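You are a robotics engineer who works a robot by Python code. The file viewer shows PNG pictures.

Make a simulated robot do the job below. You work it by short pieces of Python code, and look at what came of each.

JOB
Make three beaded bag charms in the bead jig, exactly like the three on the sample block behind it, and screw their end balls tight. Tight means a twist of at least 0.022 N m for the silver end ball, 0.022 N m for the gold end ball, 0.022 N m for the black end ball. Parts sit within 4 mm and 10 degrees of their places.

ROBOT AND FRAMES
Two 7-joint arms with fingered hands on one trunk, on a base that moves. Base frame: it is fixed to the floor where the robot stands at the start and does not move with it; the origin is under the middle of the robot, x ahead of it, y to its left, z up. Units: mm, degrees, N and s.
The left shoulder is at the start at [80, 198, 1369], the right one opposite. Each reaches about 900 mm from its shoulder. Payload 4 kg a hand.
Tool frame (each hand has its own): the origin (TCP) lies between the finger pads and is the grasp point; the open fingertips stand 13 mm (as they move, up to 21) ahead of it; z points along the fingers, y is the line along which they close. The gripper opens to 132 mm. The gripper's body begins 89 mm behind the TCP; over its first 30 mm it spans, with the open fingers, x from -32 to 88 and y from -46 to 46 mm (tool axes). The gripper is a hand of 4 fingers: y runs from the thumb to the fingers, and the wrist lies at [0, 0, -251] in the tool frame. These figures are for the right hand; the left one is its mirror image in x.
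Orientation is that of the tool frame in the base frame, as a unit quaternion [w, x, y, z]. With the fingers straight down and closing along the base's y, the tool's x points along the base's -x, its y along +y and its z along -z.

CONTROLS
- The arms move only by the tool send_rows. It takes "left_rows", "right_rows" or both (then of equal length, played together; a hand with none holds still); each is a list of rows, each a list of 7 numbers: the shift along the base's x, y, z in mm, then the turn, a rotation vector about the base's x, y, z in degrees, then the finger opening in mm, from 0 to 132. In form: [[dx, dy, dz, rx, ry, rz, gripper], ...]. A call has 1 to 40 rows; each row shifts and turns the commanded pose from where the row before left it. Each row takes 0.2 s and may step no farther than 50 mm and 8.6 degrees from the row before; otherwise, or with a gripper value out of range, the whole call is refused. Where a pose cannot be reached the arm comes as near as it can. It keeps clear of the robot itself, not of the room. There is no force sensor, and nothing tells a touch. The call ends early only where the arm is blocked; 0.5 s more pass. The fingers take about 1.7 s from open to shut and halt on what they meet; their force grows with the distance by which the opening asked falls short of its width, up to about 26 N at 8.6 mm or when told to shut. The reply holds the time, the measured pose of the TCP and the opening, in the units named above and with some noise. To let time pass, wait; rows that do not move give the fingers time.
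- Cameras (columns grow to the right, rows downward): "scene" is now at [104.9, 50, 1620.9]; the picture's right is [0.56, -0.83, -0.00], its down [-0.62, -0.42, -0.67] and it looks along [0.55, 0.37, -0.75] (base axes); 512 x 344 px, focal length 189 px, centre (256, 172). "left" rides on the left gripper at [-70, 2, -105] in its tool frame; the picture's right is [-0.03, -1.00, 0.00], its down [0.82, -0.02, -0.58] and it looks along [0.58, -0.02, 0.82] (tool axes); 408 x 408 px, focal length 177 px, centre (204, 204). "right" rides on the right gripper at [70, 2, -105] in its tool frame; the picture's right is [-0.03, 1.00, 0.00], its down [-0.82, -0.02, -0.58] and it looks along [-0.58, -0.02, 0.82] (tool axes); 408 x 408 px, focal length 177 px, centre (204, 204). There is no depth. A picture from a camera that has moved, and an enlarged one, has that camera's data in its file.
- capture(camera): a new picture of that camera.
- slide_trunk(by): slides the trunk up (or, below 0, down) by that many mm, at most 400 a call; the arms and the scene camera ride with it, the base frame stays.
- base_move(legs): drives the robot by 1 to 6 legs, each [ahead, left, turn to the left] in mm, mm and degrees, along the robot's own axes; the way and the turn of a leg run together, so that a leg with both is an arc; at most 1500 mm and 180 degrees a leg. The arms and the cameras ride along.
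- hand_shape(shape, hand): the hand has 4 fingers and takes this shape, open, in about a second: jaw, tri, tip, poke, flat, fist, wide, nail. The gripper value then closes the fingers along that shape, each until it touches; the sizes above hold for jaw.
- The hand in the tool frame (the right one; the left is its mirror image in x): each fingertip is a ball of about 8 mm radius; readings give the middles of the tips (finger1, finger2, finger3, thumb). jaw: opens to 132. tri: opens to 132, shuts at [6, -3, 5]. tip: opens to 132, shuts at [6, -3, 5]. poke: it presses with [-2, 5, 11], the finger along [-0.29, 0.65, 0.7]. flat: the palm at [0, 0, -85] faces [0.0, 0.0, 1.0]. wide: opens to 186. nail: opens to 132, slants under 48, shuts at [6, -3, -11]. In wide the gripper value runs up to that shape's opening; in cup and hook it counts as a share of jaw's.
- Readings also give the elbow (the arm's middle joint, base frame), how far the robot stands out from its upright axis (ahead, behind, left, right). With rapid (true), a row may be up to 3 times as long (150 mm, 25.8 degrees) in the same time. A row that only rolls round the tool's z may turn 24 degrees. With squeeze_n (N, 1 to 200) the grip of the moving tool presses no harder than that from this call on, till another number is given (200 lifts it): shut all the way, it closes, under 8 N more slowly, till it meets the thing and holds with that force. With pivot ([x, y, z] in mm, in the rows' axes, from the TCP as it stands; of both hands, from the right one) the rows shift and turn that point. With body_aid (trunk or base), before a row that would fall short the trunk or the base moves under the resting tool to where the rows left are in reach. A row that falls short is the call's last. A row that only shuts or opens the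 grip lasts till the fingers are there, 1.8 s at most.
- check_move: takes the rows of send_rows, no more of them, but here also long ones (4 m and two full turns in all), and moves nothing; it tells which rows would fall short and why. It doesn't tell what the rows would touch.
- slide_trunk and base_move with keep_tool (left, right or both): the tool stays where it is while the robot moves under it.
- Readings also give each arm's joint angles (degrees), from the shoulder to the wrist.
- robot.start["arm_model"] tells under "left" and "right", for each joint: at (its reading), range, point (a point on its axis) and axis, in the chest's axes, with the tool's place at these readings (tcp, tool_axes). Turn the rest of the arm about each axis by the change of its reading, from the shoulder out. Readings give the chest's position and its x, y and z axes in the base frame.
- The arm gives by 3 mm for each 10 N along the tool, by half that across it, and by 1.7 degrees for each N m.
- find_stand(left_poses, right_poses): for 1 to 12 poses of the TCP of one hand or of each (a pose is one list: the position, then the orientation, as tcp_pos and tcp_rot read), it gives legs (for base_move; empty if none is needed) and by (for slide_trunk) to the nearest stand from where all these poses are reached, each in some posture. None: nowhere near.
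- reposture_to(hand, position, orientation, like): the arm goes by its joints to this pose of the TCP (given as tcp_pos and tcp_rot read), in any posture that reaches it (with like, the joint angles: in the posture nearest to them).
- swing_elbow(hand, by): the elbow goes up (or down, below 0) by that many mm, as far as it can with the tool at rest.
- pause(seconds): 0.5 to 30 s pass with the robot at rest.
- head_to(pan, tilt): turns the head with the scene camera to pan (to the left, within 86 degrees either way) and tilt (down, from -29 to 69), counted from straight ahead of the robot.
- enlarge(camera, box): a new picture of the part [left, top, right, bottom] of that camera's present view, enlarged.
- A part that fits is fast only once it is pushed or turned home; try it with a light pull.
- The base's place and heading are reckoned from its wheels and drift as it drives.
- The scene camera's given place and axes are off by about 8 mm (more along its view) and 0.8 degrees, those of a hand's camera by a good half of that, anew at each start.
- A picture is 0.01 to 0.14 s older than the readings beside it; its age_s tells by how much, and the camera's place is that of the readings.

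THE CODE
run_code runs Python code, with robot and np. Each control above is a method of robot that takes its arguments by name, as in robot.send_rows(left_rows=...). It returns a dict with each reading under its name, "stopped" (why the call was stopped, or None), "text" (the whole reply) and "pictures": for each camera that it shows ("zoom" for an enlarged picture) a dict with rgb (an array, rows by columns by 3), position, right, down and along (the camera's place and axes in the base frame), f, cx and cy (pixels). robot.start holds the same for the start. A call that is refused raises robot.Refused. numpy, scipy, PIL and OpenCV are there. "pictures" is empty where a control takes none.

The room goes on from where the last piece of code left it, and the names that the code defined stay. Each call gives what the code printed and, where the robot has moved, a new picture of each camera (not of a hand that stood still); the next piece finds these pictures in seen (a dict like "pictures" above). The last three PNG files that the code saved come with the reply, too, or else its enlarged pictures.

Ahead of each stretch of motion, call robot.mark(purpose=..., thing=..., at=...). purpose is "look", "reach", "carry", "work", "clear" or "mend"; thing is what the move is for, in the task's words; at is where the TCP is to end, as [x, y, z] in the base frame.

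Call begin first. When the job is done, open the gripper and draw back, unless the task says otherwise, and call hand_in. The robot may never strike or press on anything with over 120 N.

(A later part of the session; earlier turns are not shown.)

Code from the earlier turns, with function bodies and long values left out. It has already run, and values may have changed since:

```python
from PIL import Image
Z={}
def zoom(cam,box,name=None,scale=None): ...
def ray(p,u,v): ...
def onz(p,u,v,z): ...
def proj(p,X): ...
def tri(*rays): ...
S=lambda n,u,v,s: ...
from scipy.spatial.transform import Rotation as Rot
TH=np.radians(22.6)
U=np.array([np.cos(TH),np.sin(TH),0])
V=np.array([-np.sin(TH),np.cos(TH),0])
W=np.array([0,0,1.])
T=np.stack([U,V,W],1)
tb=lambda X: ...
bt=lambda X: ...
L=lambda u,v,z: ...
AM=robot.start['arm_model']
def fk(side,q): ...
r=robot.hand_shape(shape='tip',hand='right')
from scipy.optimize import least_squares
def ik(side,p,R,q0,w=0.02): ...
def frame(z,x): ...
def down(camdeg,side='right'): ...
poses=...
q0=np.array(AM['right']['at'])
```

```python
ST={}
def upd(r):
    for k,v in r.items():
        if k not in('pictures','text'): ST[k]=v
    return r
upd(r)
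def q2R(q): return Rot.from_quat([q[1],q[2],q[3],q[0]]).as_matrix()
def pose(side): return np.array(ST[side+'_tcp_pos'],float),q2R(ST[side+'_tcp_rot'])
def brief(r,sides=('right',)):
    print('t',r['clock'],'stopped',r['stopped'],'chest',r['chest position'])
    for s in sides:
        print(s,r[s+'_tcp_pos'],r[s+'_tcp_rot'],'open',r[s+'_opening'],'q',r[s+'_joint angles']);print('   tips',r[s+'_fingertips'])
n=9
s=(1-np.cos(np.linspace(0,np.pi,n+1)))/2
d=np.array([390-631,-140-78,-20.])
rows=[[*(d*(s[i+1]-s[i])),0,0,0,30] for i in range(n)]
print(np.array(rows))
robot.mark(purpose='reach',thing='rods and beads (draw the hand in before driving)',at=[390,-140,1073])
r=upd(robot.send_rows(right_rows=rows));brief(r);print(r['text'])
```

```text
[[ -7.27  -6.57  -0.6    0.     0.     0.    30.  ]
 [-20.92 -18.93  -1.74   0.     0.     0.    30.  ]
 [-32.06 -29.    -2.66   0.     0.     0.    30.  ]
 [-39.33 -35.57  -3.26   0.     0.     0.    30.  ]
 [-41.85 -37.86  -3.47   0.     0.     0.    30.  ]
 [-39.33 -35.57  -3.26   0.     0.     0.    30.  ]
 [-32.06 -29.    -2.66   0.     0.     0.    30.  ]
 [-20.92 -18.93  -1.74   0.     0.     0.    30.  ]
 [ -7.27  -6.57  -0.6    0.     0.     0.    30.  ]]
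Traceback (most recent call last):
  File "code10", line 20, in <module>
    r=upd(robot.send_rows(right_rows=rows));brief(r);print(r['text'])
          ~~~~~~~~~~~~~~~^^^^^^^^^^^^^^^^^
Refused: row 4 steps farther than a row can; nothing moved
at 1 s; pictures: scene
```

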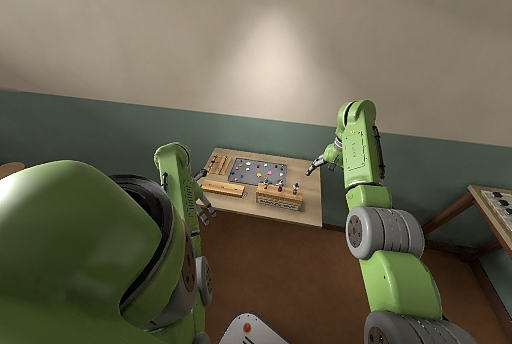

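```python
from scipy.spatial.transform import Slerp
CMD={'right':[np.array([630.9,78.2,1093.1]),q2R([0,0,1,0]),132.],'left':[np.array([293.3,441.1,1010.9]),q2R([0,0,1,0]),132.]}
def path_rows(p0,R0,way,g,vmax=42,wmax=7.5,n=None,blend=0,nmin=1):
    """way: list of (p,R) ; smooth speed profile along the (corner-rounded) polyline"""
    P=[np.array(p0,float)]+[np.array(w[0],float) for w in way];Rs=[R0]+[w[1] for w in way]
    seg=[max(np.linalg.norm(P[i+1]-P[i])/vmax,np.degrees(Rot.from_matrix(Rs[i+1]@Rs[i].T).magnitude())/wmax,1e-6) for i in range(len(P)-1)]
    cs=np.r_[0,np.cumsum(seg)];Ltot=cs[-1]
    ts=np.linspace(0,Ltot,600);PP=np.stack([np.interp(ts,cs,np.array(P)[:,k]) for k in range(3)],1)
    if blend and len(P)>2:
        k=max(1,int(blend/Ltot*600))
        k=min(k,250)
        ext=np.r_[2*PP[0]-PP[k:0:-1],PP,2*PP[-1]-PP[-2:-k-2:-1]]
        PP=np.stack([np.convolve(ext[:,j],np.ones(2*k+1)/(2*k+1),'valid') for j in range(3)],1)
    sl=Slerp(cs,Rot.from_matrix(np.array(Rs)))
    if n is None: n=max(nmin,int(np.ceil(Ltot+(1.6 if Ltot>1.5 else 0.5))))
    while True:
        v=np.minimum(1,np.minimum((np.arange(n)+0.75)/2.0,(n-np.arange(n)-0.25)/2.2));s=np.r_[0,np.cumsum(v)];s=s/s[-1]*Ltot
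        s[-1]=Ltot
        pp=np.stack([np.interp(s,ts,PP[:,k]) for k in range(3)],1);rr=sl(np.clip(s,0,Ltot))
        rows=[[*map(float,pp[i+1]-pp[i]),*map(float,np.degrees((rr[i+1]*rr[i].inv()).as_rotvec())),float(g)] for i in range(n)]
        a=np.array(rows)
        if np.linalg.norm(a[:,:3],axis=1).max()<=49.5 and np.linalg.norm(a[:,3:6],axis=1).max()<=8.5: return rows
        n+=1
def apply_rows(side,rows):
    p,R,g=CMD[side]
    for w in rows:
        p=p+np.array(w[:3]);R=Rot.from_rotvec(np.radians(w[3:6])).as_matrix()@R;g=w[6]
    CMD[side]=[p,R,g]
def send(**kw):
    r=upd(robot.send_rows(**kw))
    for s in('left','right'):
        if s+'_rows' in kw: apply_rows(s,kw[s+'_rows'])
    if r['stopped']: print('STOPPED',r['stopped'])
    return r
def go(side,way,g=None,**kw):
    p0,R0,g0=CMD[side]
    sk={k:kw.pop(k) for k in ('squeeze_n',) if k in kw}
    rows=path_rows(p0,R0,way,g0 if g is None else g,**kw)
    return send(**{side+'_rows':rows},**sk)
robot.mark(purpose='reach',thing='rods and beads (draw the hand in before driving)',at=[390,-140,1073])
r=go('right',[([390,-140,1073],CMD['right'][1])],g=30);brief(r);print(r['text'])
```

```text
t 2.9 stopped None chest [3.1, 2.4, 1368.2]
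right [480.2, -57.7, 1081.1] [0.0, 0.0, 1.0, -0.001] open 34.5 q [-19.1, -12.3, 94.9, 35.8, 104.8, 165.0, 33.9]
   tips [[18.3, 19.1, 3.5], [-18.3, 19.5, 4.4], [-17.8, -18.4, 3.7], [17.7, -26.7, 3.9]]
clock: 2.9
left_tcp_pos: [294.2, 440.9, 1010.3]
left_tcp_rot: [-0.001, 0.0, 1.0, 0.0]
left_opening: 131.8
left_shape: jaw
left_fingertips: [[-17.4, 74.0, 4.5], [18.1, 73.9, 4.9], [17.8, -73.6, 5.6], [-17.4, -74.1, 5.8]]
left_joint angles: [48.9, -40.8, 86.7, 72.1, 105.8, 163.9, 146.8]
left_elbow: [104.7, 225.7, 1153.3]
right_tcp_pos: [480.2, -57.7, 1081.1]
right_tcp_rot: [0.0, 0.0, 1.0, -0.001]
right_opening: 34.5
right_shape: tip
right_fingertips: [[18.3, 19.1, 3.5], [-18.3, 19.5, 4.4], [-17.8, -18.4, 3.7], [17.7, -26.7, 3.9]]
right_joint angles: [-19.1, -12.3, 94.9, 35.8, 104.8, 165.0, 33.9]
right_elbow: [207.7, -154.0, 1218.1]
right hand out of reach, approached as far as the arm can: row 7 (row 7: joint 3, 6 at its end (1 is at the shoulder); short by 38.0 mm and 0.0 degrees)
right joints allow a turn about the tool's z of: [130.0, -200.0]
trunk travel left (down, up): [-779.0, 61.0]
robot x, y, heading: [0.8, 1.8, -0.0]
stands out: [541.0, 275.0, 525.0, 282.0]
chest position: [3.1, 2.4, 1368.2]
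chest axes: [[1.0, 0.0, -0.0023], [0.0, 1.0, -0.0012], [0.0023, 0.0012, 1.0]]
head pan, tilt: [33.9, 48.0]
at 3 s; pictures: scene, right
```

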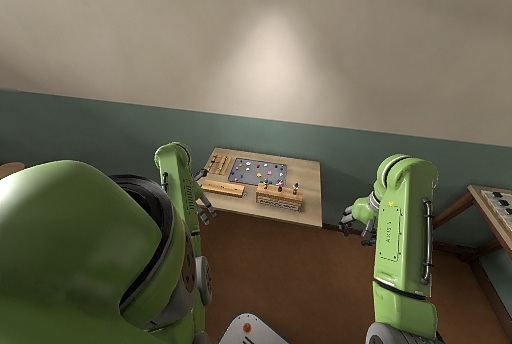

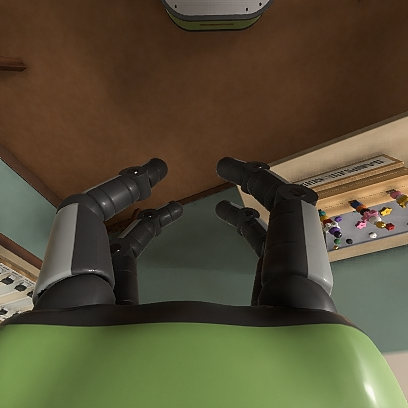

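```python
r=upd(robot.capture(camera='right'));print(r['text'])
a=zoom('right',[104,120,304,320],'h2',2.5)
b=zoom('scene',[325,185,405,250],'h3',2)
```

```text
taken
at 3 s; pictures: h2.png, h3.png
```

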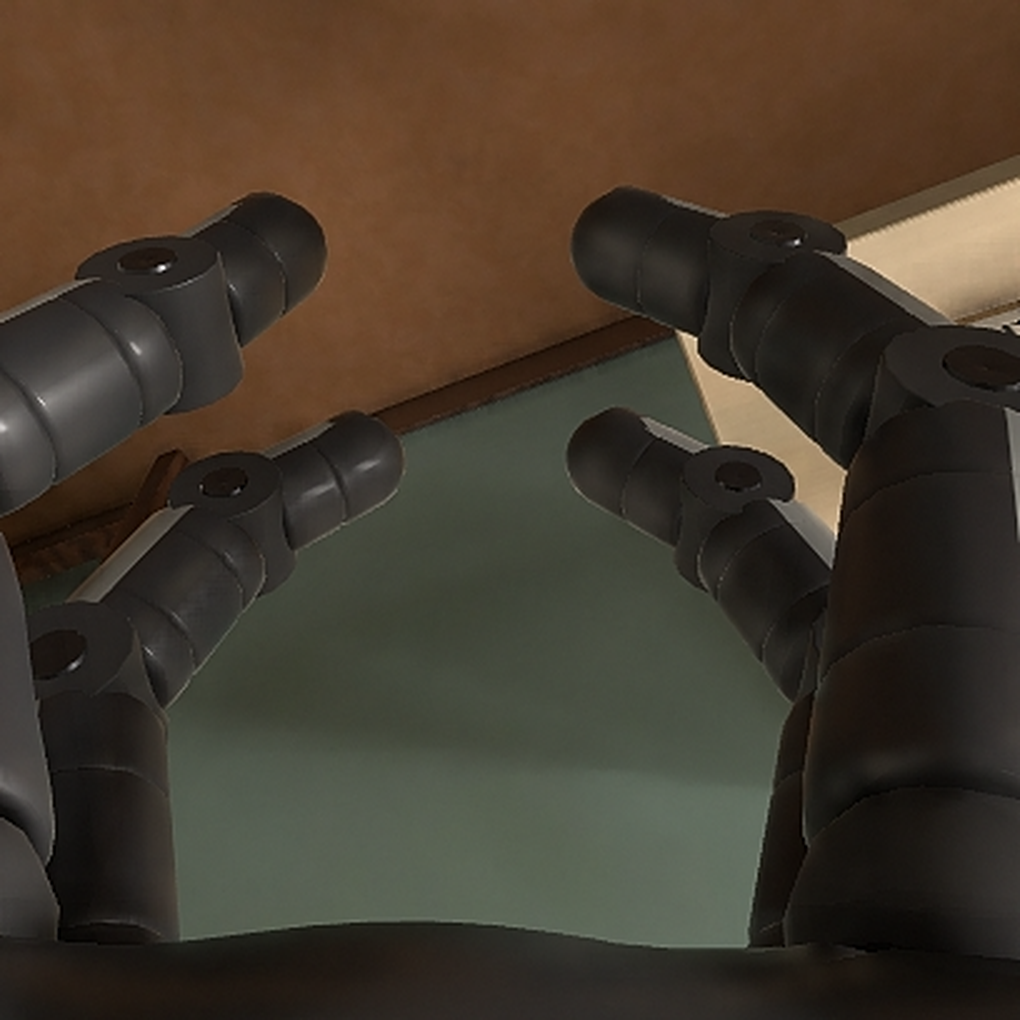

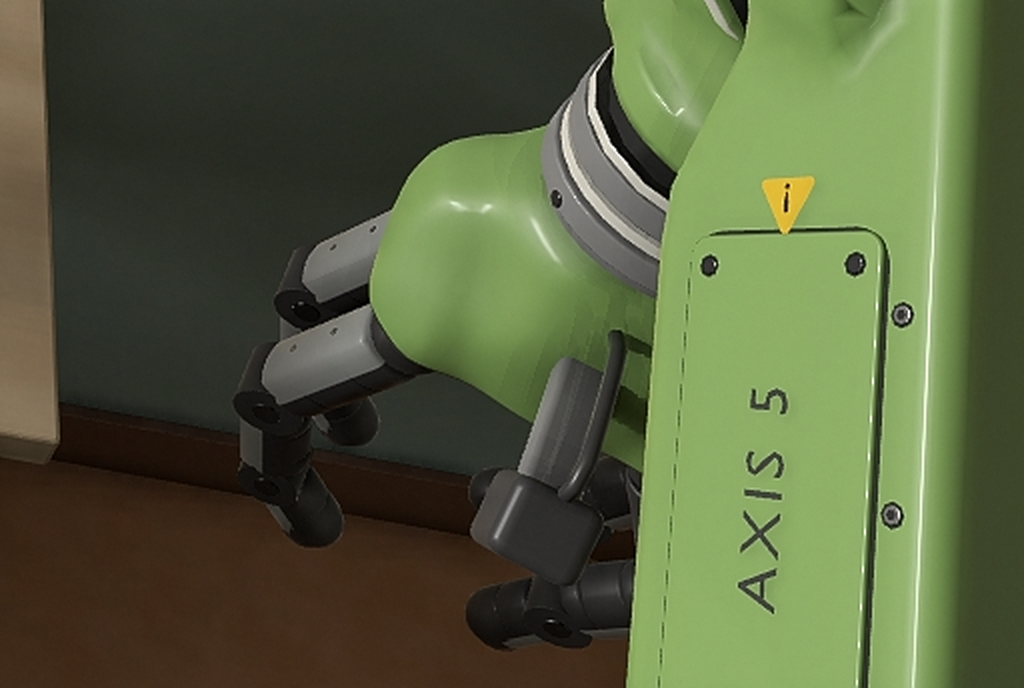

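```python
CMD['right']=[np.array([480.2,-57.7,1081.1]),q2R([0,0,1,0]),30.]
def jac(side,q):
    P,R,pts,axs=fk(side,q)
    J=np.zeros((6,7))
    for i in range(7):
        J[:3,i]=np.cross(axs[i],P-pts[i])*np.pi/180;J[3:,i]=axs[i]*3
    return P,R,J
def ikd(side,p,R,q,it=30):
    rg=np.array(AM[side]['range']);mid=rg.mean(1);half=(rg[:,1]-rg[:,0])/2;q=np.array(q,float)
    for k in range(it):
        P,RR,J=jac(side,q)
        e=np.r_[p-P,np.degrees(Rot.from_matrix(R@RR.T).as_rotvec())*3]
        Ji=J.T@np.linalg.inv(J@J.T+0.02*np.eye(6))
        g=-4*((q-mid)/half)**7
        dq=Ji@e+(np.eye(7)-Ji@J)@g*(1 if k<it-5 else 0)
        m=np.abs(dq).max()
        if m>15:dq*=15/m
        q=np.clip(q+dq,rg[:,0],rg[:,1])
    P,RR,_=jac(side,q)
    return q,np.linalg.norm(np.r_[p-P,np.degrees(Rot.from_matrix(R@RR.T).as_rotvec())*3])
def follow(side,q,keys,org,steps=8,verbose=True):
    P,R,_,_=fk(side,q);out=[]
    for name,p,R1 in keys:
        p=np.array(p,float)-org;sl=Slerp([0,1],Rot.from_matrix([R,R1]));worst=0
        for s in np.linspace(0,1,steps+1)[1:]:
            q,e=ikd(side,P+(p-P)*s,sl(s).as_matrix(),q,it=10);worst=max(worst,e)
        P,R=p,R1
        if verbose:print('  %-10s'%name,np.round(q),'worst %.1f end %.1f'%(worst,e),'elbow',np.round(fk(side,q)[2][3]))
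    return q
Lk=[('pre',[833,400,900],down(270,'left')),('pick1',[833,400,795],down(270,'left')),('up',[800,400,900],down(270,'left')),
    ('put1',[694,379,900],frame([1,0,0],[0,0,-1])),('put1',[694,379,840],frame([1,0,0],[0,0,-1])),('put3',[694,233,840],frame([1,0,0],[0,0,-1])),
    ('pre',[900,400,900],down(270,'left')),('pick3',[924,400,795],down(270,'left'))]
Rk=[('hover',[800,100,1000],down(180)),('slot1',[712,379,930],down(180)),('slot3',[712,233,930],down(180)),('blackball',[948,275,785],down(180)),('gold',[943,-10,785],down(180)),('silverb',[780,28,785],down(270)),('up',[780,28,960],down(270)),('s1_270',[694,397,880],down(270)),('s1_180',[712,379,880],down(180)),('s1_90',[694,361,880],down(90))]
for (u0,v0,cz) in [(330,230,1300),(360,240,1330),(380,250,1368)]:
    print('stand',u0,v0,cz);org=np.array([u0+3,v0,cz])
    follow('left',ST['left_joint angles'],Lk,org)
    follow('right',ST['right_joint angles'],Rk,org)
```

```text
stand 330 230 1300
  pre        [ -4. -14.  74.  49. 126. 141. 129.] worst 0.0 end 0.0 elbow [ 201.  188. -215.]
  pick1      [ -4.  -8.  51.  55. 138. 122. 141.] worst 0.0 end 0.0 elbow [ 193.  189. -263.]
  up         [ -4. -22.  76.  58. 122. 145. 126.] worst 0.0 end 0.0 elbow [ 170.  190. -226.]
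  put1       [ 89. -58.  -7. 127. 164. 126. 118.] worst 314.5 end 314.5 elbow [  73.  -82. -195.]
  put1       [-56. -38.  -5. 104.  52.  71.  14.] worst 550.4 end 0.0 elbow [ -30.  355. -279.]
  put3       [-81. -20.  -0.  91.  57.  97. -11.] worst 0.0 end 0.0 elbow [  64.  276. -327.]
  pre        [  -3.    5.   84.    4.  142.  115. -172.] worst 129.7 end 129.7 elbow [ 261.  186. -133.]
  pick3      [  -2.   18.   63.    2.  154.   92. -172.] worst 137.5 end 113.5 elbow [ 301.  187. -149.]
  hover      [-10. -22.  95.  42. 105. 164.  25.] worst 22.4 end 22.4 elbow [ 185. -180. -169.]
  slot1      [-49.  -2.  70.  43. 122. 145.  81.] worst 6.2 end 0.0 elbow [ 184.  -76. -196.]
  slot3      [-34. -33.  90.  56. 120. 148.  64.] worst 0.0 end 0.0 elbow [ 133. -161. -202.]
  blackball  [-24.  64. -10.  18. 155.  87.  89.] worst 0.2 end 0.2 elbow [ 359.  -71. -139.]
  gold       [  4.  26.  27.  36. 145. 108.  51.] worst 0.0 end 0.0 elbow [ 307. -217. -222.]
  silverb    [  0. -23.  60.  61. 139. 121. -42.] worst 0.0 end 0.0 elbow [ 140. -199. -268.]
  up         [  0. -31.  95.  52. 114. 155. -66.] worst 0.0 end 0.0 elbow [ 156. -200. -187.]
  s1_270     [-52.  -0.  58.  49. 128. 137.   0.] worst 0.0 end 0.0 elbow [ 176.  -72. -226.]
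  s1_180     [-49.   2.  52.  56. 125. 142.  84.] worst 0.0 end 0.0 elbow [ 183.  -77. -238.]
  s1_90      [-49.  -1.  46.  69. 117. 151. 166.] worst 0.0 end 0.0 elbow [ 170.  -91. -260.]
stand 360 240 1330
  pre        [ -5. -20.  69.  59. 127. 138. 132.] worst 0.0 end 0.0 elbow [ 170.  188. -239.]
  pick1      [ -5. -12.  46.  63. 140. 119. 145.] worst 0.0 end 0.0 elbow [ 164.  188. -283.]
  up         [ -6. -26.  67.  70. 123. 144. 129.] worst 0.0 end 0.0 elbow [ 140.  190. -253.]
  put1       [ 57. -61.  -7. 140. 164.  96. 158.] worst 358.6 end 358.6 elbow [ -78.  -48. -178.]
  put1       [-88. -35.  -4.  95.  55. 107.  -0.] worst 443.4 end 0.0 elbow [  72.  371. -289.]
  put3       [-90. -17.   0.  82.  55. 109. -11.] worst 0.0 end 0.0 elbow [  77.  256. -332.]
  pre        [  -4.   -6.   86.   13.  143.  114. -172.] worst 123.7 end 123.7 elbow [ 231.  184. -159.]
  pick3      [  -4.   10.   68.    2.  155.   89. -172.] worst 121.6 end 102.7 elbow [ 277.  183. -166.]
  hover      [ -9. -32.  95.  54. 109. 160.  28.] worst 11.2 end 2.3 elbow [ 153. -187. -186.]
  slot1      [-51.  -9.  69.  51. 124. 143.  85.] worst 0.0 end 0.0 elbow [ 162.  -94. -220.]
  slot3      [-35. -41.  85.  66. 124. 143.  69.] worst 0.0 end 0.0 elbow [ 105. -179. -222.]
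  blackball  [-25.  41.  13.  24. 152.  93.  87.] worst 0.0 end 0.0 elbow [ 321.  -87. -194.]
  gold       [  6.  19.  28.  41. 146. 107.  50.] worst 0.0 end 0.0 elbow [ 278. -219. -247.]
  silverb    [  2. -26.  53.  68. 141. 117. -41.] worst 0.0 end 0.0 elbow [ 110. -200. -284.]
  up         [  2. -39.  89.  63. 117. 151. -65.] worst 0.0 end 0.0 elbow [ 124. -201. -210.]
  s1_270     [-55.  -6.  55.  56. 130. 135.   5.] worst 0.0 end 0.0 elbow [ 155.  -90. -248.]
  s1_180     [-51.  -4.  48.  64. 127. 139.  88.] worst 0.0 end 0.0 elbow [ 161.  -95. -262.]
  s1_90      [-52.  -4.  38.  78. 119. 149. 171.] worst 0.0 end 0.0 elbow [ 148. -110. -285.]
stand 380 250 1368
  pre        [ -7. -21.  60.  67. 130. 134. 137.] worst 0.0 end 0.0 elbow [ 149.  187. -264.]
  pick1      [ -7. -11.  35.  69. 142. 114. 149.] worst 0.0 end 0.0 elbow [ 146.  188. -302.]
  up         [ -8. -24.  52.  81. 125. 141. 133.] worst 0.0 end 0.0 elbow [ 120.  190. -284.]
  put1       [107. -46.  -2. 105. 132. 164.  28.] worst 278.7 end 226.1 elbow [ 142.  -14. -257.]
  put1       [  77.  -40.  -16.   94. -109.   95. -172.] worst 728.4 end 268.2 elbow [  25.  -25. -252.]
  put3       [  85.  -48.  -13.   77. -119.  107. -172.] worst 349.1 end 349.1 elbow [  55.  -59. -223.]
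  pre        [   8.   33.   -5.   96. -164.  164. -172.] worst 476.1 end 387.6 elbow [ 277.  224. -272.]
  pick3      [  13.   70.  -11.   25. -164.  164. -172.] worst 537.7 end 537.7 elbow [ 390.  268. -111.]
  hover      [ -8. -38.  89.  63. 117. 152.  35.] worst 5.7 end 0.0 elbow [ 127. -192. -209.]
  slot1      [-53. -14.  63.  58. 128. 137.  91.] worst 0.0 end 0.0 elbow [ 145. -110. -244.]
  slot3      [-36. -43.  77.  73. 128. 137.  74.] worst 0.0 end 0.0 elbow [  84. -194. -243.]
  blackball  [-25.  37.  12.  25. 154.  89.  89.] worst 0.0 end 0.0 elbow [ 307.  -94. -215.]
  gold       [  7.  17.  24.  43. 149. 101.  52.] worst 0.0 end 0.0 elbow [ 263. -222. -263.]
  silverb    [  4. -26.  44.  72. 144. 110. -40.] worst 0.0 end 0.0 elbow [  92. -200. -299.]
  up         [  4. -40.  78.  74. 121. 147. -63.] worst 0.0 end 0.0 elbow [ 102. -201. -238.]
  s1_270     [-56.  -8.  47.  64. 133. 130.   9.] worst 0.0 end 0.0 elbow [ 140. -106. -272.]
  s1_180     [-53.  -5.  39.  72. 130. 135.  92.] worst 0.0 end 0.0 elbow [ 145. -112. -286.]
  s1_90      [-53.  -0.  20.  91. 123. 145. 172.] worst 10.7 end 10.7 elbow [ 132. -127. -313.]
at 3 s; pictures: none, as the robot has not moved
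```

```python
def Rz(d): return Rot.from_euler('z',d,degrees=True).as_matrix()
def long_rows(p0,R0,keys,g=30):
    rows=[]
    for p,R in keys:
        rows.append([*map(float,np.array(p)-p0),*map(float,np.degrees(Rot.from_matrix(R@R0.T).as_rotvec())),g]);p0,R0=np.array(p,float),R
    return rows
HOR=frame([1,0,0],[0,0,1])
Rk=[('hover',[800,200,950],down(180)),('pre',[833,390,900],down(270)),('pick1',[833,400,795],down(270)),('up',[833,390,880],down(270)),
    ('put1',[690,379,900],HOR),('put1',[690,379,840],HOR),('back',[660,379,850],HOR),('up',[700,379,960],frame([1,0,-1],[0,-1,0.])),('pre',[900,390,900],down(270)),('pick3',[924,400,795],down(270)),('up',[900,390,880],down(270)),('put3',[690,233,900],HOR),('put3',[690,233,840],HOR)]
Bk=[('hover',[800,100,960],down(180)),('slot1',[712,379,930],down(180)),('slot3',[712,233,930],down(180)),('blackball',[948,275,785],down(180)),('gold',[943,-10,785],down(180)),('silverb',[780,28,785],down(270)),('up',[780,28,960],down(270)),('s1_270',[694,397,880],down(270)),('s1_180',[712,379,880],down(180)),('s1_90',[694,361,880],down(90))]
def virt(keys,u0,v0,psi,cz):
    return [(n,Rz(-psi)@(np.array(p,float)-[u0,v0,0])+[0,0,1368-cz],Rz(-psi)@R) for n,p,R in keys]
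for st in [(346,177,25,1310),(350,200,15,1310)]:
    print(st)
    for K in (Rk,Bk):
        k=virt(K,*st)
        follow('right',ST['right_joint angles'],k,np.array([3,2,1368.]))
        try:
            r=robot.check_move(right_rows=long_rows(*CMD['right'][:2],[(p,R) for _,p,R in k]));print(r['text'])
        except robot.Refused as e: print('refused',e)
```

```text
(346, 177, 25, 1310)
  hover      [ -4. -38.  90.  63. 114. 155.  54.] worst 6.9 end 0.0 elbow [ 128. -195. -207.]
  pre        [-22.   4.  68.  30. 135. 127.   2.] worst 0.0 end 0.0 elbow [ 245. -130. -186.]
  pick1      [-23.  11.  45.  35. 144. 110.  12.] worst 0.0 end 0.0 elbow [ 252. -125. -231.]
  up         [-22.   5.  58.  39. 134. 128.   1.] worst 0.0 end 0.0 elbow [ 245. -130. -209.]
  put1       [-75. -19.  64.  21.  51. 124. -18.] worst 0.0 end 0.0 elbow [ 100. -113. -252.]
  put1       [-75.  -6.  42.  23.  53. 123. -11.] worst 0.0 end 0.0 elbow [ 105.  -93. -282.]
  back       [-80.  -6.  41.  27.  50. 130. -18.] worst 0.0 end 0.0 elbow [  96.  -94. -285.]
  up         [-62. -27.  63.  77.  85. 132.  22.] worst 0.0 end 0.0 elbow [ 103. -152. -263.]
  pre        [-17.  21.  46.  35. 134. 128.  -4.] worst 0.0 end 0.0 elbow [ 297. -132. -189.]
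  pick3      [-16.  37.  16.  32. 148. 103.   9.] worst 0.0 end 0.0 elbow [ 325. -128. -204.]
  up         [-17.  24.  34.  44. 134. 129.  -4.] worst 0.0 end 0.0 elbow [ 297. -132. -211.]
  put3       [-83. -49.  59.  60.  46. 135. -29.] worst 0.0 end 0.0 elbow [  69. -261. -270.]
  put3       [-83. -38.  46.  53.  49. 134. -20.] worst 0.0 end 0.0 elbow [  72. -240. -294.]
every row is in reach
right fingertips at the last pose, as now bent (base frame): [[330.0, -114.0, 917.0], [330.0, -114.0, 881.0], [345.0, -82.0, 881.0], [349.0, -74.0, 917.0]]
  hover      [ 12. -49.  94.  72. 110. 159.  33.] worst 39.6 end 0.0 elbow [  94. -203. -204.]
  slot1      [-34. -18.  77.  54. 119. 149.  88.] worst 0.0 end 0.0 elbow [ 169. -138. -215.]
  slot3      [-19. -52.  88.  77. 118. 150.  72.] worst 0.0 end 0.0 elbow [  74. -200. -217.]
  blackball  [ -4.  17.  36.  37. 145. 109.  84.] worst 0.0 end 0.0 elbow [ 280. -186. -234.]
  gold       [ 30.  -3.  48.  49. 141. 116.  46.] worst 0.0 end 0.0 elbow [ 195. -268. -261.]
  silverb    [ 26. -45.  65.  75. 141. 117. -40.] worst 0.0 end 0.0 elbow [  51. -186. -264.]
  up         [ 26. -58.  95.  79. 111. 158. -69.] worst 0.0 end 0.0 elbow [  67. -194. -202.]
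  s1_270     [-37. -12.  61.  62. 125. 142.   7.] worst 0.0 end 0.0 elbow [ 167. -131. -249.]
  s1_180     [-34. -12.  57.  66. 122. 145.  91.] worst 0.0 end 0.0 elbow [ 167. -139. -257.]
  s1_90      [-35. -12.  48.  81. 112. 157. 172.] worst 0.6 end 0.6 elbow [ 152. -147. -280.]
right hand would fall short: row 1, 7, 8, 9, 10 (row 1: joint 3, 6 at its end (1 is at the shoulder); short by 231.0 mm and 24.0 degrees; another posture of the arm reaches the last pose; with body_aid the robot looks for a place from which the rows are in reach)
right fingertips at the last pose, as now bent (base frame): [[415.0, 27.0, 935.0], [400.0, -6.0, 935.0], [367.0, 9.0, 935.0], [374.0, 46.0, 935.0]]
(350, 200, 15, 1310)
  hover      [-13. -32.  89.  57. 116. 153.  54.] worst 2.8 end 0.0 elbow [ 147. -183. -203.]
  pre        [-30.   9.  64.  27. 136. 125.   2.] worst 0.0 end 0.0 elbow [ 248.  -99. -178.]
  pick1      [-31.  17.  40.  33. 145. 109.  11.] worst 0.0 end 0.0 elbow [ 255.  -92. -224.]
  up         [-30.  11.  53.  38. 135. 127.   0.] worst 0.0 end 0.0 elbow [ 249.  -98. -206.]
  put1       [-82. -19.  62.  25.  53. 118. -17.] worst 0.0 end 0.0 elbow [  90. -116. -258.]
  put1       [-82.  -7.  42.  24.  54. 118.  -9.] worst 0.0 end 0.0 elbow [  93.  -93. -283.]
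  back       [-86.  -7.  41.  29.  52. 124. -15.] worst 0.0 end 0.0 elbow [  84.  -97. -286.]
  up         [-68. -25.  63.  77.  89. 128.  22.] worst 0.0 end 0.0 elbow [  99. -145. -263.]
  pre        [-25.  28.  41.  32. 136. 125.  -3.] worst 0.0 end 0.0 elbow [ 301.  -93. -177.]
  pick3      [-25.  49.   5.  27. 150.  97.  10.] worst 0.0 end 0.0 elbow [ 335.  -81. -180.]
  up         [-25.  32.  25.  45. 135. 127.  -5.] worst 0.0 end 0.0 elbow [ 301.  -92. -205.]
  put3       [-86. -44.  47.  71.  49. 126. -27.] worst 0.0 end 0.0 elbow [  73. -274. -286.]
  put3       [-86. -34.  36.  63.  51. 125. -18.] worst 0.0 end 0.0 elbow [  74. -252. -306.]
right hand would fall short: row 8, 9, 10, 11, 12 (row 8: the arm would meet the other arm; short by 58.0 mm and 49.0 degrees; another posture of the arm reaches the last pose; with body_aid the robot looks for a place from which the rows are in reach)
right fingertips at the last pose, as now bent (base frame): [[334.0, -76.0, 917.0], [334.0, -76.0, 881.0], [344.0, -42.0, 881.0], [346.0, -33.0, 917.0]]
  hover      [  3. -42.  93.  65. 111. 158.  34.] worst 18.2 end 0.0 elbow [ 117. -201. -202.]
  slot1      [-41. -14.  75.  51. 120. 147.  87.] worst 0.0 end 0.0 elbow [ 170. -118. -212.]
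  slot3      [-26. -47.  89.  72. 119. 149.  70.] worst 0.0 end 0.0 elbow [  90. -193. -215.]
  blackball  [-13.  24.  30.  32. 147. 105.  84.] worst 0.0 end 0.0 elbow [ 299. -150. -221.]
  gold       [ 20.   4.  43.  46. 142. 114.  47.] worst 0.0 end 0.0 elbow [ 227. -254. -255.]
  silverb    [ 15. -40.  64.  71. 140. 117. -40.] worst 0.0 end 0.0 elbow [  72. -197. -266.]
  up         [ 15. -51.  95.  72. 112. 157. -69.] worst 1.3 end 1.3 elbow [  88. -202. -201.]
  s1_270     [-45.  -9.  60.  59. 126. 140.   5.] worst 0.0 end 0.0 elbow [ 166. -111. -245.]
  s1_180     [-41.  -9.  56.  64. 123. 144.  89.] worst 0.0 end 0.0 elbow [ 169. -119. -254.]
  s1_90      [-42. -10.  47.  77. 115. 154. 171.] worst 0.0 end 0.0 elbow [ 154. -130. -276.]
right hand would fall short: row 1, 7, 8, 9, 10 (row 1: joint 3, 6 at its end (1 is at the shoulder); short by 171.0 mm and 14.0 degrees; another posture of the arm reaches the last pose; with body_aid the robot looks for a place from which the rows are in reach)
right fingertips at the last pose, as now bent (base frame): [[394.0, 78.0, 935.0], [385.0, 43.0, 935.0], [350.0, 52.0, 935.0], [351.0, 89.0, 935.0]]
at 3 s; pictures: scene
```

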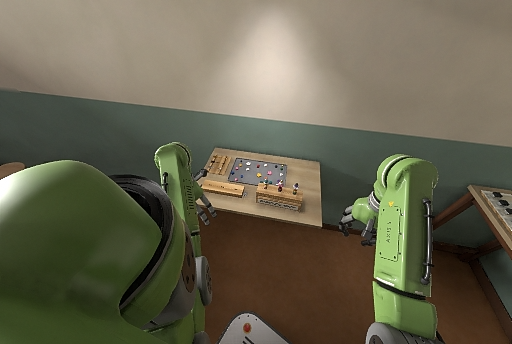

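```python
tgt=bt([346,177,0])[:2]-[0.8,1.8];th=np.radians(22.6+25)
al=(Rz(-np.degrees(th)/2)[:2,:2]@tgt)*(th/2)/np.sin(th/2)
print(tgt,al)
robot.mark(purpose='reach',thing='bead jig and rods (drive to the work top)',at=list(map(float,bt([805,327,1081]))))
r=upd(robot.base_move(legs=[[float(al[0]),float(al[1]),float(np.degrees(th))]]));print(r['text'])
```

```text
[250.61 294.57] [358.39 173.33]
clock: 5.7
left_tcp_pos: [111.5, 800.0, 1011.8]
left_tcp_rot: [0.0, -0.405, 0.914, 0.0]
left_opening: 131.8
left_shape: jaw
left_fingertips: [[-17.4, 74.0, 4.5], [18.1, 73.9, 4.9], [17.8, -73.6, 5.6], [-17.4, -74.1, 5.8]]
left_joint angles: [48.9, -40.8, 86.7, 72.2, 105.8, 163.9, 146.9]
left_elbow: [144.8, 515.8, 1150.9]
right_tcp_pos: [607.3, 602.7, 1081.6]
right_tcp_rot: [0.001, -0.404, 0.915, 0.0]
right_opening: 28.5
right_shape: tip
right_fingertips: [[17.7, 23.2, 5.9], [-18.1, 22.8, 6.1], [-17.7, -21.7, 4.8], [18.1, -23.3, 5.0]]
right_joint angles: [-19.1, -12.5, 95.1, 35.7, 104.7, 165.0, 33.9]
right_elbow: [495.7, 338.9, 1218.0]
trunk travel left (down, up): [-779.0, 61.0]
robot x, y, heading: [244.1, 285.1, 47.6]
stands out: [538.0, 275.0, 523.0, 285.0]
chest position: [242.7, 287.3, 1369.2]
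chest axes: [[0.6715, 0.741, 0.0005], [-0.741, 0.6715, 0.0008], [0.0003, -0.0009, 1.0]]
head pan, tilt: [33.9, 48.1]
at 6 s; pictures: scene, right, left
```

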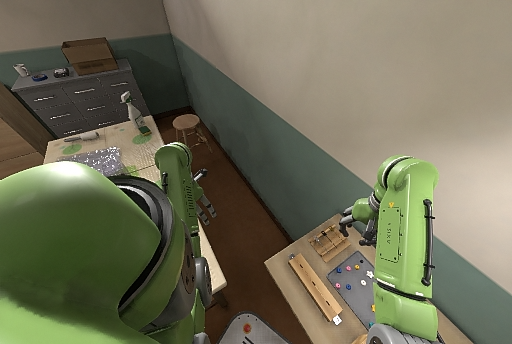

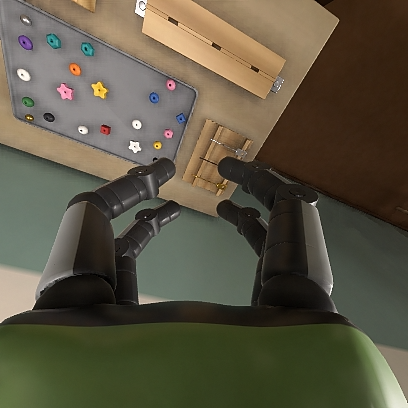

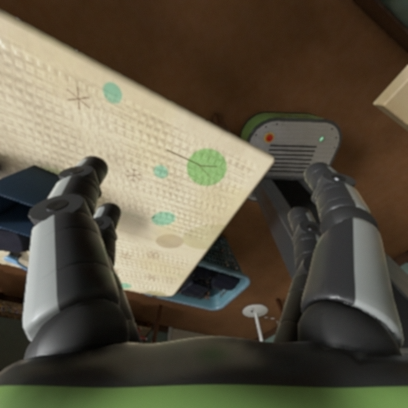

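```python
robot.mark(purpose='look',thing='bead jig, rods and beads',at=list(map(float,ST['right_tcp_pos'])))
r=upd(robot.head_to(pan=-15,tilt=60));brief(r,('right','left'))
for s in('left','right'):
    p,R=pose(s);CMD[s]=[p,R,CMD[s][2]]
def hires(cam,box,name=None,k=6):
    """mosaic of enlarged tiles; box in the camera's own pixels"""
    Wd,Ht=(512,344) if cam=='scene' else (408,408)
    tw,th=(Wd/k,Ht/k)
    if cam=='scene': tw,th=128*4/k,86*4/k
    nx=int(np.ceil((box[2]-box[0])/tw-1e-6));ny=int(np.ceil((box[3]-box[1])/th-1e-6))
    x0=min(max(box[0],0),Wd-nx*tw);y0=min(max(box[1],0),Ht-ny*th)
    tiles=[]
    for j in range(ny):
        for i in range(nx):
            tiles.append(robot.enlarge(camera=cam,box=[float(x0+i*tw),float(y0+j*th),float(x0+(i+1)*tw),float(y0+(j+1)*th)])['pictures']['zoom'])
    t0=tiles[0];img=np.zeros((ny*Ht,nx*Wd,3),np.uint8)
    for idx,t in enumerate(tiles):
        j,i=divmod(idx,nx)
        dx=t0['cx']-t['cx']-i*Wd;dy=t0['cy']-t['cy']-j*Ht
        if abs(dx)>0.6 or abs(dy)>0.6 or abs(t['f']-t0['f'])>0.5: print('tile off',i,j,dx,dy,t['f'])
        img[j*Ht:(j+1)*Ht,i*Wd:(i+1)*Wd]=t['rgb']
    p={a:np.mean([t[a] for t in tiles],0) for a in('position','right','down','along')}
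    p.update(f=t0['f'],cx=t0['cx'],cy=t0['cy'],rgb=img,cam=cam,sd=np.std([t['position'] for t in tiles],0))
    if cam!='scene': p['tcp']=pose(cam);p['tips']=ST[cam+'_fingertips'];p['q']=ST[cam+'_joint angles']
    if name: Z[name]=p
    return p
def show(p,name,box=None,scale=1,marks=None):
    if isinstance(p,str):p=Z[p]
    im=Image.fromarray(p['rgb'])
    if box is None: box=(0,0,im.width,im.height)
    im=im.crop(box);im=im.resize((int(im.width*scale),int(im.height*scale)),Image.LANCZOS)
    if marks:
        from PIL import ImageDraw
        d=ImageDraw.Draw(im)
        for k,(u,v) in marks.items():
            x,y=(u-box[0])*scale,(v-box[1])*scale
            d.line([x-6,y,x+6,y],fill=(0,255,0));d.line([x,y-6,x,y+6],fill=(0,255,0));d.text((x+7,y+4),str(k),fill=(0,255,255))
    im.save(name+'.png')
p=hires('right',[0,0,340,204],'A')
print({k:v for k,v in p.items() if k!='rgb'},p['rgb'].shape)
show('A','A1',(0,0,1224,1100));show('A','A2',(800,0,1850,1224))
```

```text
t 7.2 stopped None chest [242.7, 291.8, 1370.1]
right [607.1, 606.1, 1080.9] [0.001, -0.404, 0.915, -0.002] open 28.5 q [-19.1, -12.2, 94.8, 35.7, 104.8, 165.0, 33.9]
   tips [[17.7, 23.2, 5.9], [-18.1, 22.8, 6.1], [-17.7, -21.7, 4.8], [18.1, -23.3, 5.0]]
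left [112.3, 803.8, 1009.2] [0.0, -0.405, 0.914, -0.001] open 131.8 q [48.9, -40.6, 86.6, 72.1, 105.8, 163.9, 146.9]
   tips [[-17.4, 74.0, 4.5], [18.1, 73.9, 4.9], [17.8, -73.6, 5.6], [-17.4, -74.1, 5.8]]
{'position': array([ 559.1,  553.9, 1184.4]), 'right': array([-0.72,  0.69, -0.  ]), 'down': array([0.56, 0.59, 0.58]), 'along': array([ 0.4 ,  0.42, -0.82]), 'f': 1063.5, 'cx': 1224.0, 'cy': 1224.0, 'cam': 'right', 'sd': array([0., 0., 0.]), 'tcp': (array([ 607.1,  606.1, 1080.9]), array([[-0.67, -0.74,  0.  ],
       [-0.74,  0.67, -0.  ],
       [-0.  , -0.  , -1.  ]])), 'tips': [[17.7, 23.2, 5.9], [-18.1, 22.8, 6.1], [-17.7, -21.7, 4.8], [18.1, -23.3, 5.0]], 'q': [-19.1, -12.2, 94.8, 35.7, 104.8, 165.0, 33.9]} (1224, 2040, 3)
at 7 s; pictures: scene, right, left, A1.png, A2.png
```

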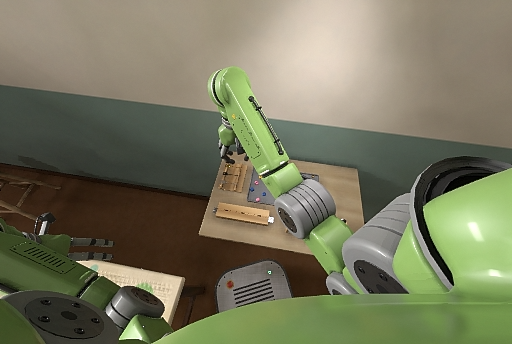

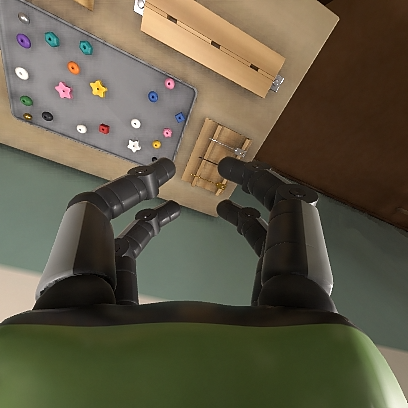

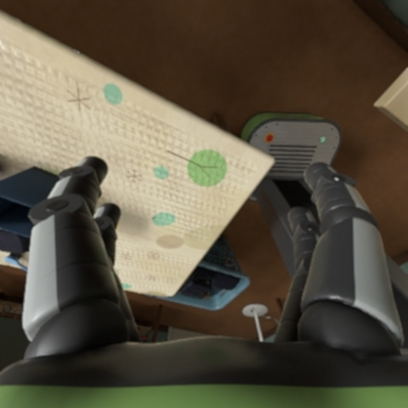

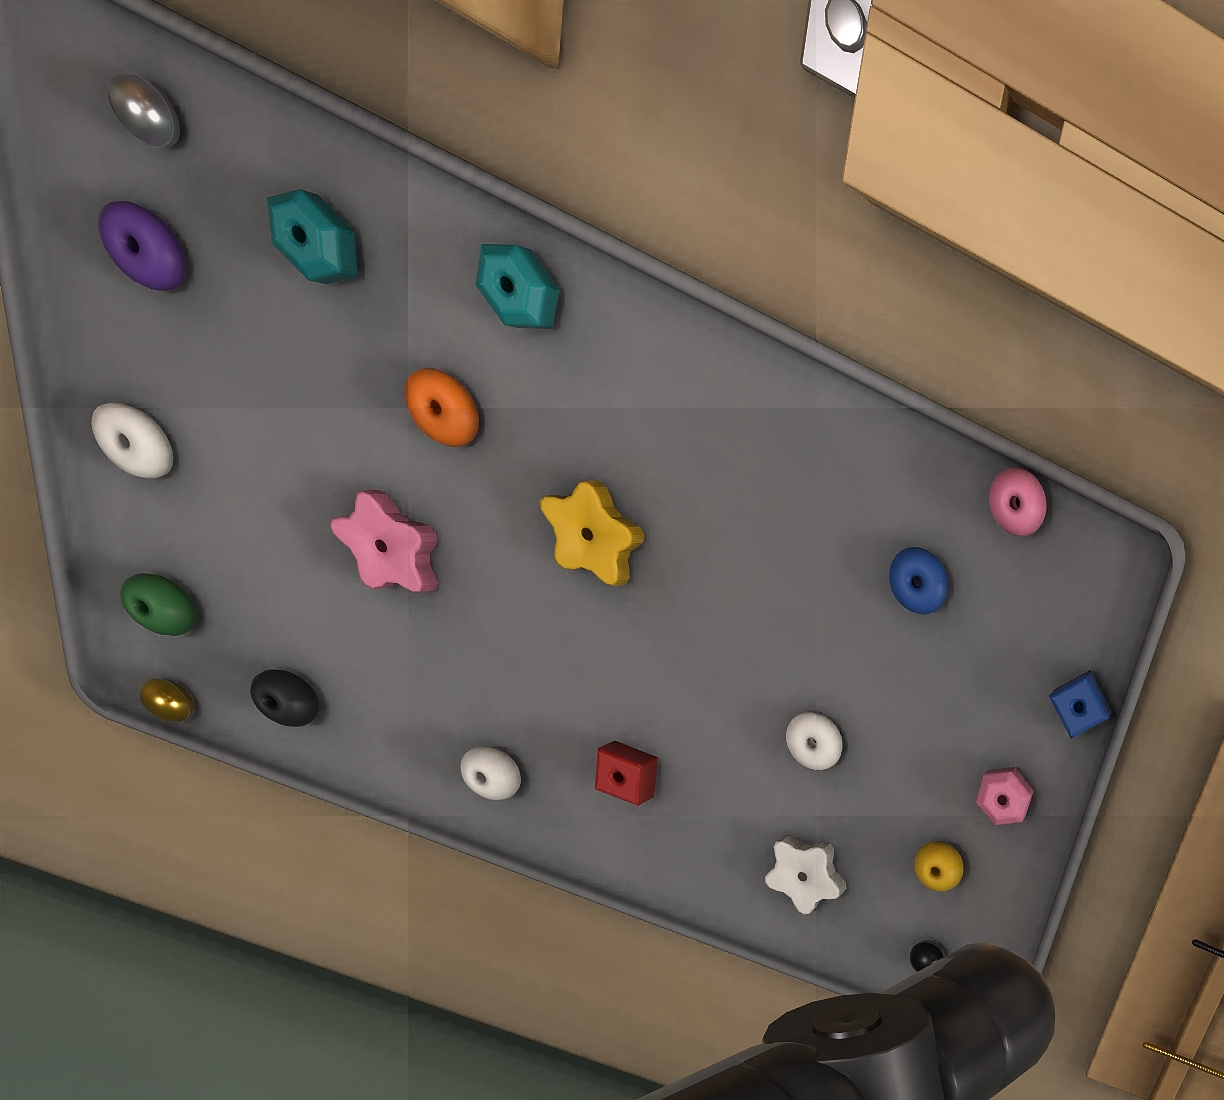

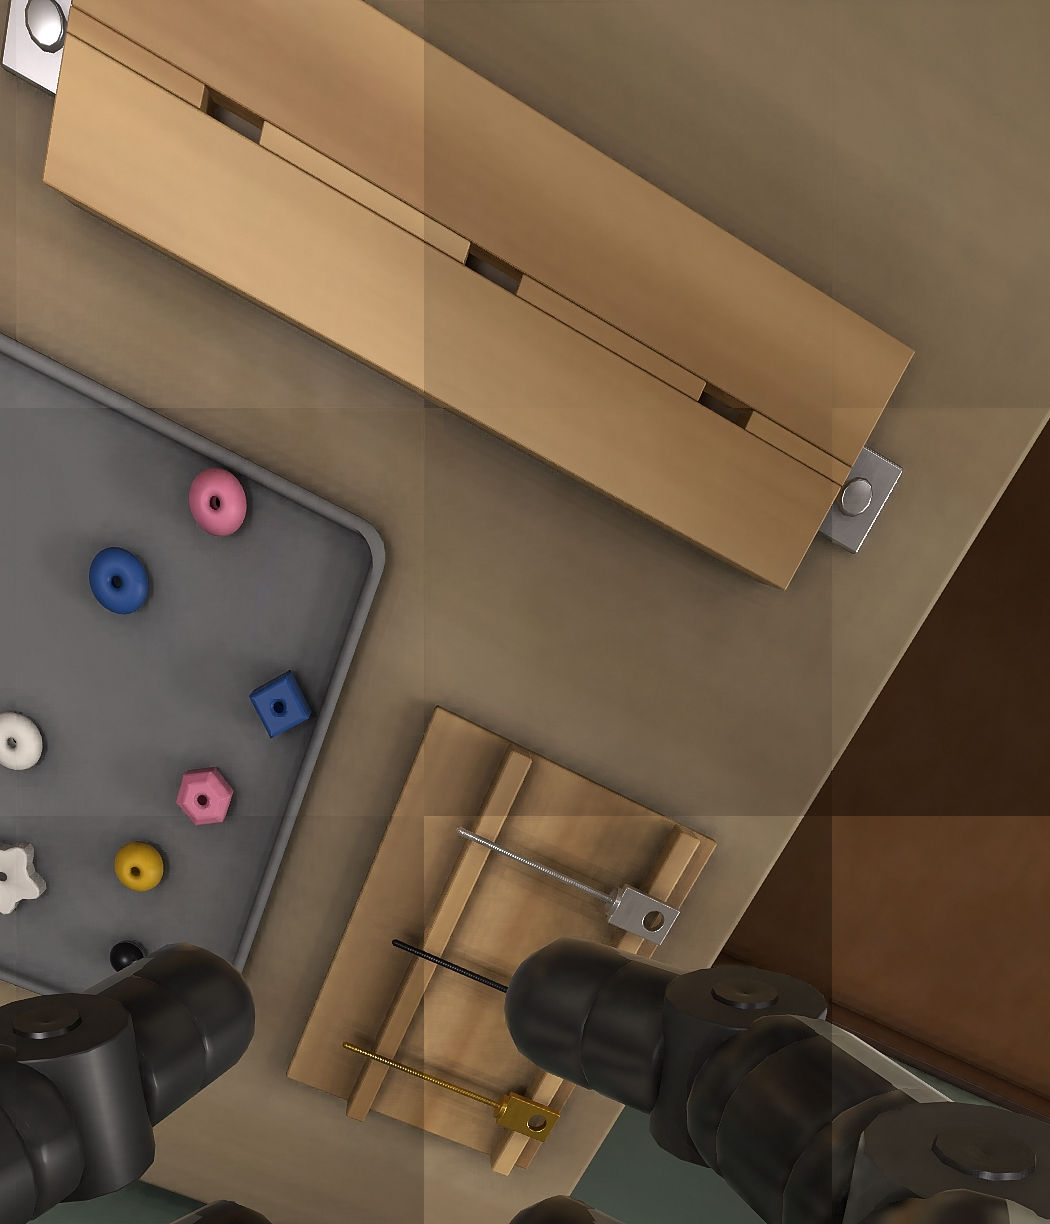

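```python
show('A','c1',(960,40,1160,200),5);show('A','c2',(1230,200,1590,470),3);show('A','c3',(1220,790,1540,990),3.5)
```

```text
at 7 s; pictures: c1.png, c2.png, c3.png
```

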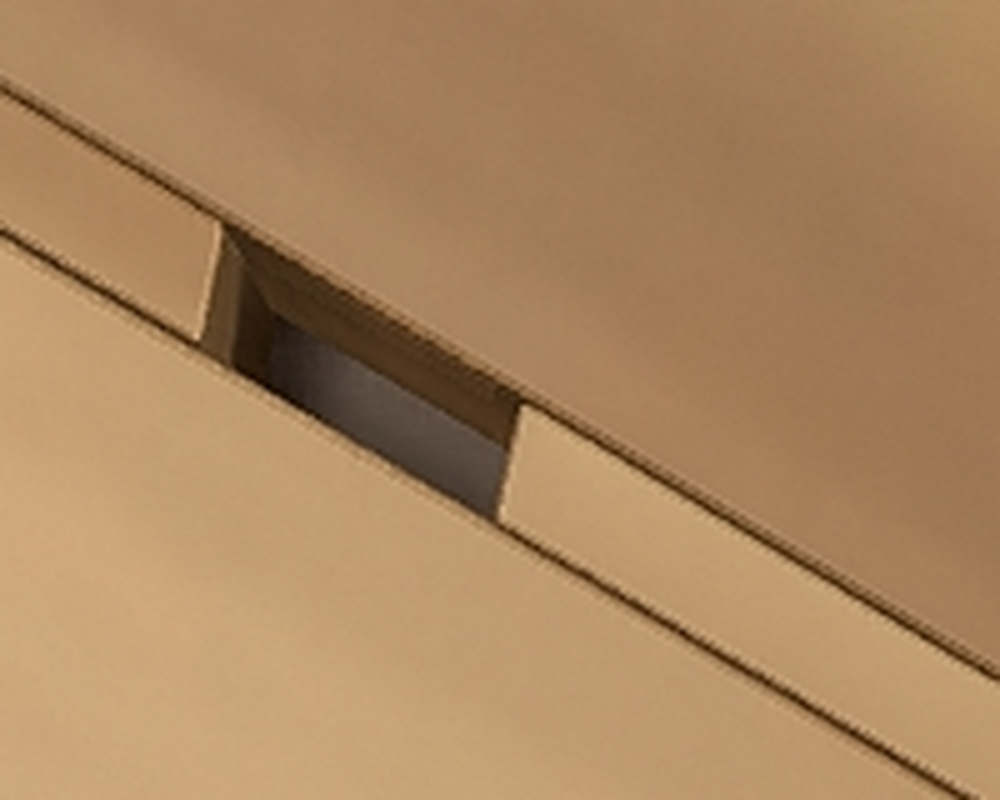

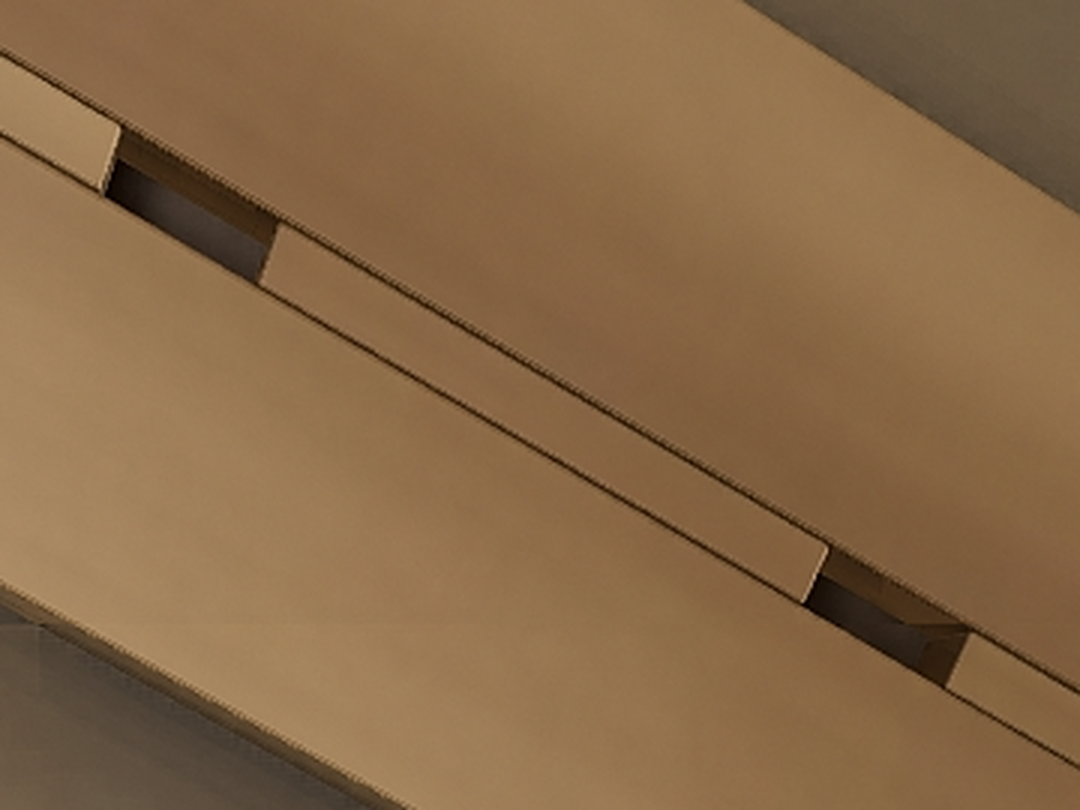

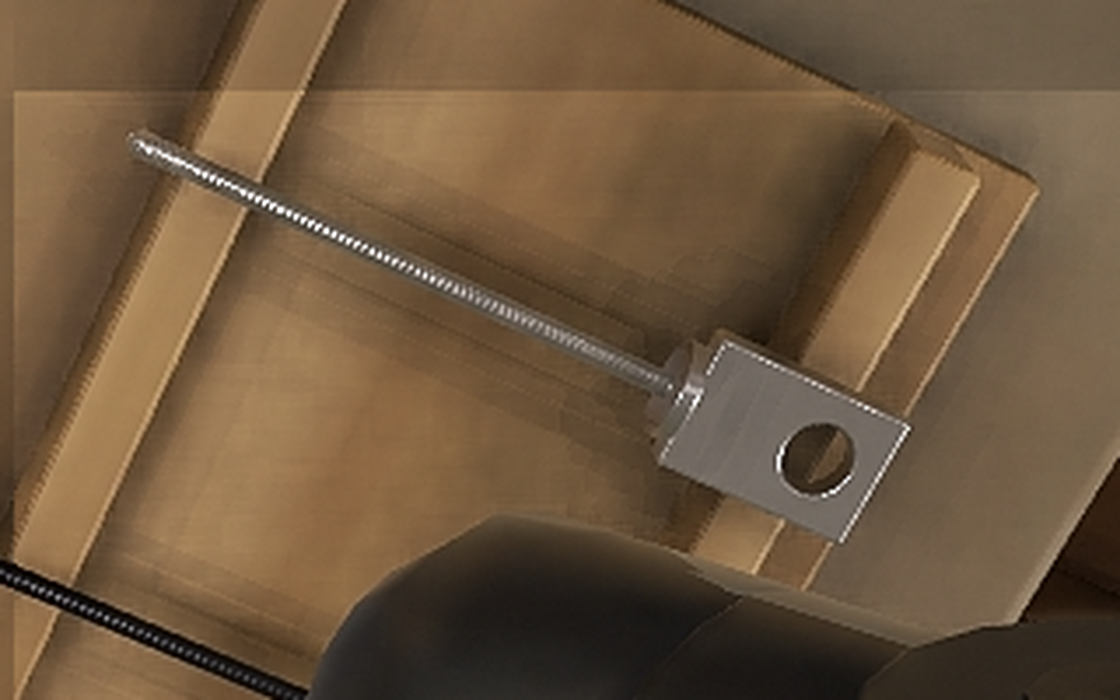

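```python
OBS={}
def add(view,name,x,y,box=(0,0),s=1): OBS.setdefault(view,{})[name]=(box[0]+x/s,box[1]+y/s)
for n,(x,y) in dict(s3_nr=(222,222),s3_fr=(198,343),s3_nl=(522,402),s3_fl=(498,520)).items(): add('A',n,x,y,(960,40),5)
for n,(x,y) in dict(s2_nr=(121,126),s2_fr=(102,193),s2_nl=(280,221),s2_fl=(259,286),s1_nr=(829,547),s1_fr=(804,604),s1_nl=(972,631),s1_fl=(946,686)).items(): add('A',n,x,y,(1230,200),3)
for n,(x,y) in dict(sv_tip=(131,140),sv_h_nr=(727,342),sv_h_nl=(910,428),sv_h_fl=(841,543),sv_h_fr=(660,459),sv_eye=(815,459)).items(): add('A',n,x,y,(1220,790),3.5)
for n,(x,y) in dict(jig_fr=(44,181),jig_nl=(914,353),jig_fl=(785,589),gd_tip=(344,1045),bk_tip=(392,942),gd_eye=(536,1123)).items(): add('A',n,x,y,(800,0),1)
for n,(x,y) in dict(pstar=(381,546),ystar=(587,534),wstar=(803,877)).items(): add('A',n,x,y)
for n,uv in OBS['A'].items():
    z=800 if n[0] in 'j' or n[:2] in('s1','s2','s3') else (783 if 'star' in n else 792)
    print(n,tb(onz(Z['A'],*uv,z)))
def TP(p,R): return bt(p),T@R
h=np.radians(-69);zt_=np.array([np.cos(np.radians(30))*np.cos(h),np.cos(np.radians(30))*np.sin(h),-0.5])
RL=frame(zt_,[np.cos(h-np.pi/2),np.sin(h-np.pi/2),0]);print(RL)
CL=np.array([610,610,900.]);pL=CL-RL@np.array([-70,2,-105.]);print(pL)
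print(tb(CMD['left'][0]),tb(CMD['right'][0]),tb(ST['chest position']))
rl=path_rows(*CMD['left'][:2],[TP(pL,RL)],20);print(len(rl))
print(robot.check_move(left_rows=rl)['text'])
for tgt in ([833,390,900],[924,400,795]):
    rr=path_rows(*CMD['right'][:2],[TP([833,390,900],down(270)),TP(tgt,down(270))],20);print(len(rr))
    print(robot.check_move(right_rows=rr)['text'])
```

```text
s3_nr [678.49 213.09 800.  ]
s3_fr [683.11 213.22 800.  ]
s3_nl [678.51 229.   800.  ]
s3_fl [683.09 229.25 800.  ]
s2_nr [678.25 286.95 800.  ]
s2_fr [682.99 287.28 800.  ]
s2_nl [678.25 302.82 800.  ]
s2_fl [682.99 303.07 800.  ]
s1_nr [678.1  360.81 800.  ]
s1_fr [682.71 360.94 800.  ]
s1_nl [678.01 376.76 800.  ]
s1_fl [682.57 376.85 800.  ]
sv_tip [820.35 348.75 792.  ]
sv_h_nr [813.86 414.95 792.  ]
sv_h_nl [814.02 437.48 792.  ]
sv_h_fl [827.96 437.32 792.  ]
sv_h_fr [827.72 414.69 792.  ]
sv_eye [821.02 429.93 792.  ]
jig_fr [712.29 179.79 800.  ]
jig_nl [649.25 410.58 800.  ]
jig_fl [711.42 410.57 800.  ]
gd_tip [915.33 342.03 792.  ]
bk_tip [867.94 343.24 792.  ]
gd_eye [916.34 429.53 792.  ]
pstar [854.96  57.13 783.  ]
ystar [825.15 117.12 783.  ]
wstar [906.69 200.71 783.  ]
[[-0.93 -0.18  0.31]
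 [-0.36  0.47 -0.81]
 [ 0.   -0.87 -0.5 ]]
[577.6  499.09 849.23]
[ 412.57  698.92 1009.2 ] [ 793.4   326.25 1080.9 ] [ 336.2   176.12 1370.1 ]
10
left hand would fall short: row 2, 3, 4, 5, 6, 7, 8, 9, 10 (row 2: the arm would meet the robot's body; short by 20.0 mm and 4.0 degrees; another posture of the arm reaches the last pose; with body_aid the robot looks for a place from which the rows are in reach)
left fingertips at the last pose, as now bent (base frame): [[331.0, 717.0, 784.0], [305.0, 692.0, 784.0], [356.0, 639.0, 913.0], [382.0, 663.0, 913.0]]
11
every row is in reach
right fingertips at the last pose, as now bent (base frame): [[605.0, 652.0, 894.0], [591.0, 686.0, 894.0], [633.0, 703.0, 895.0], [648.0, 670.0, 895.0]]
14
right hand would fall short: row 14 (row 14: the arm is stretched; short by 7.0 mm and 0.0 degrees; the last pose is in reach with the trunk moved by -150.0 mm; with body_aid the robot looks for a place from which the rows are in reach)
right fingertips at the last pose, as now bent (base frame): [[685.0, 697.0, 789.0], [671.0, 730.0, 789.0], [713.0, 747.0, 790.0], [728.0, 714.0, 790.0]]
at 7 s; pictures: scene
```

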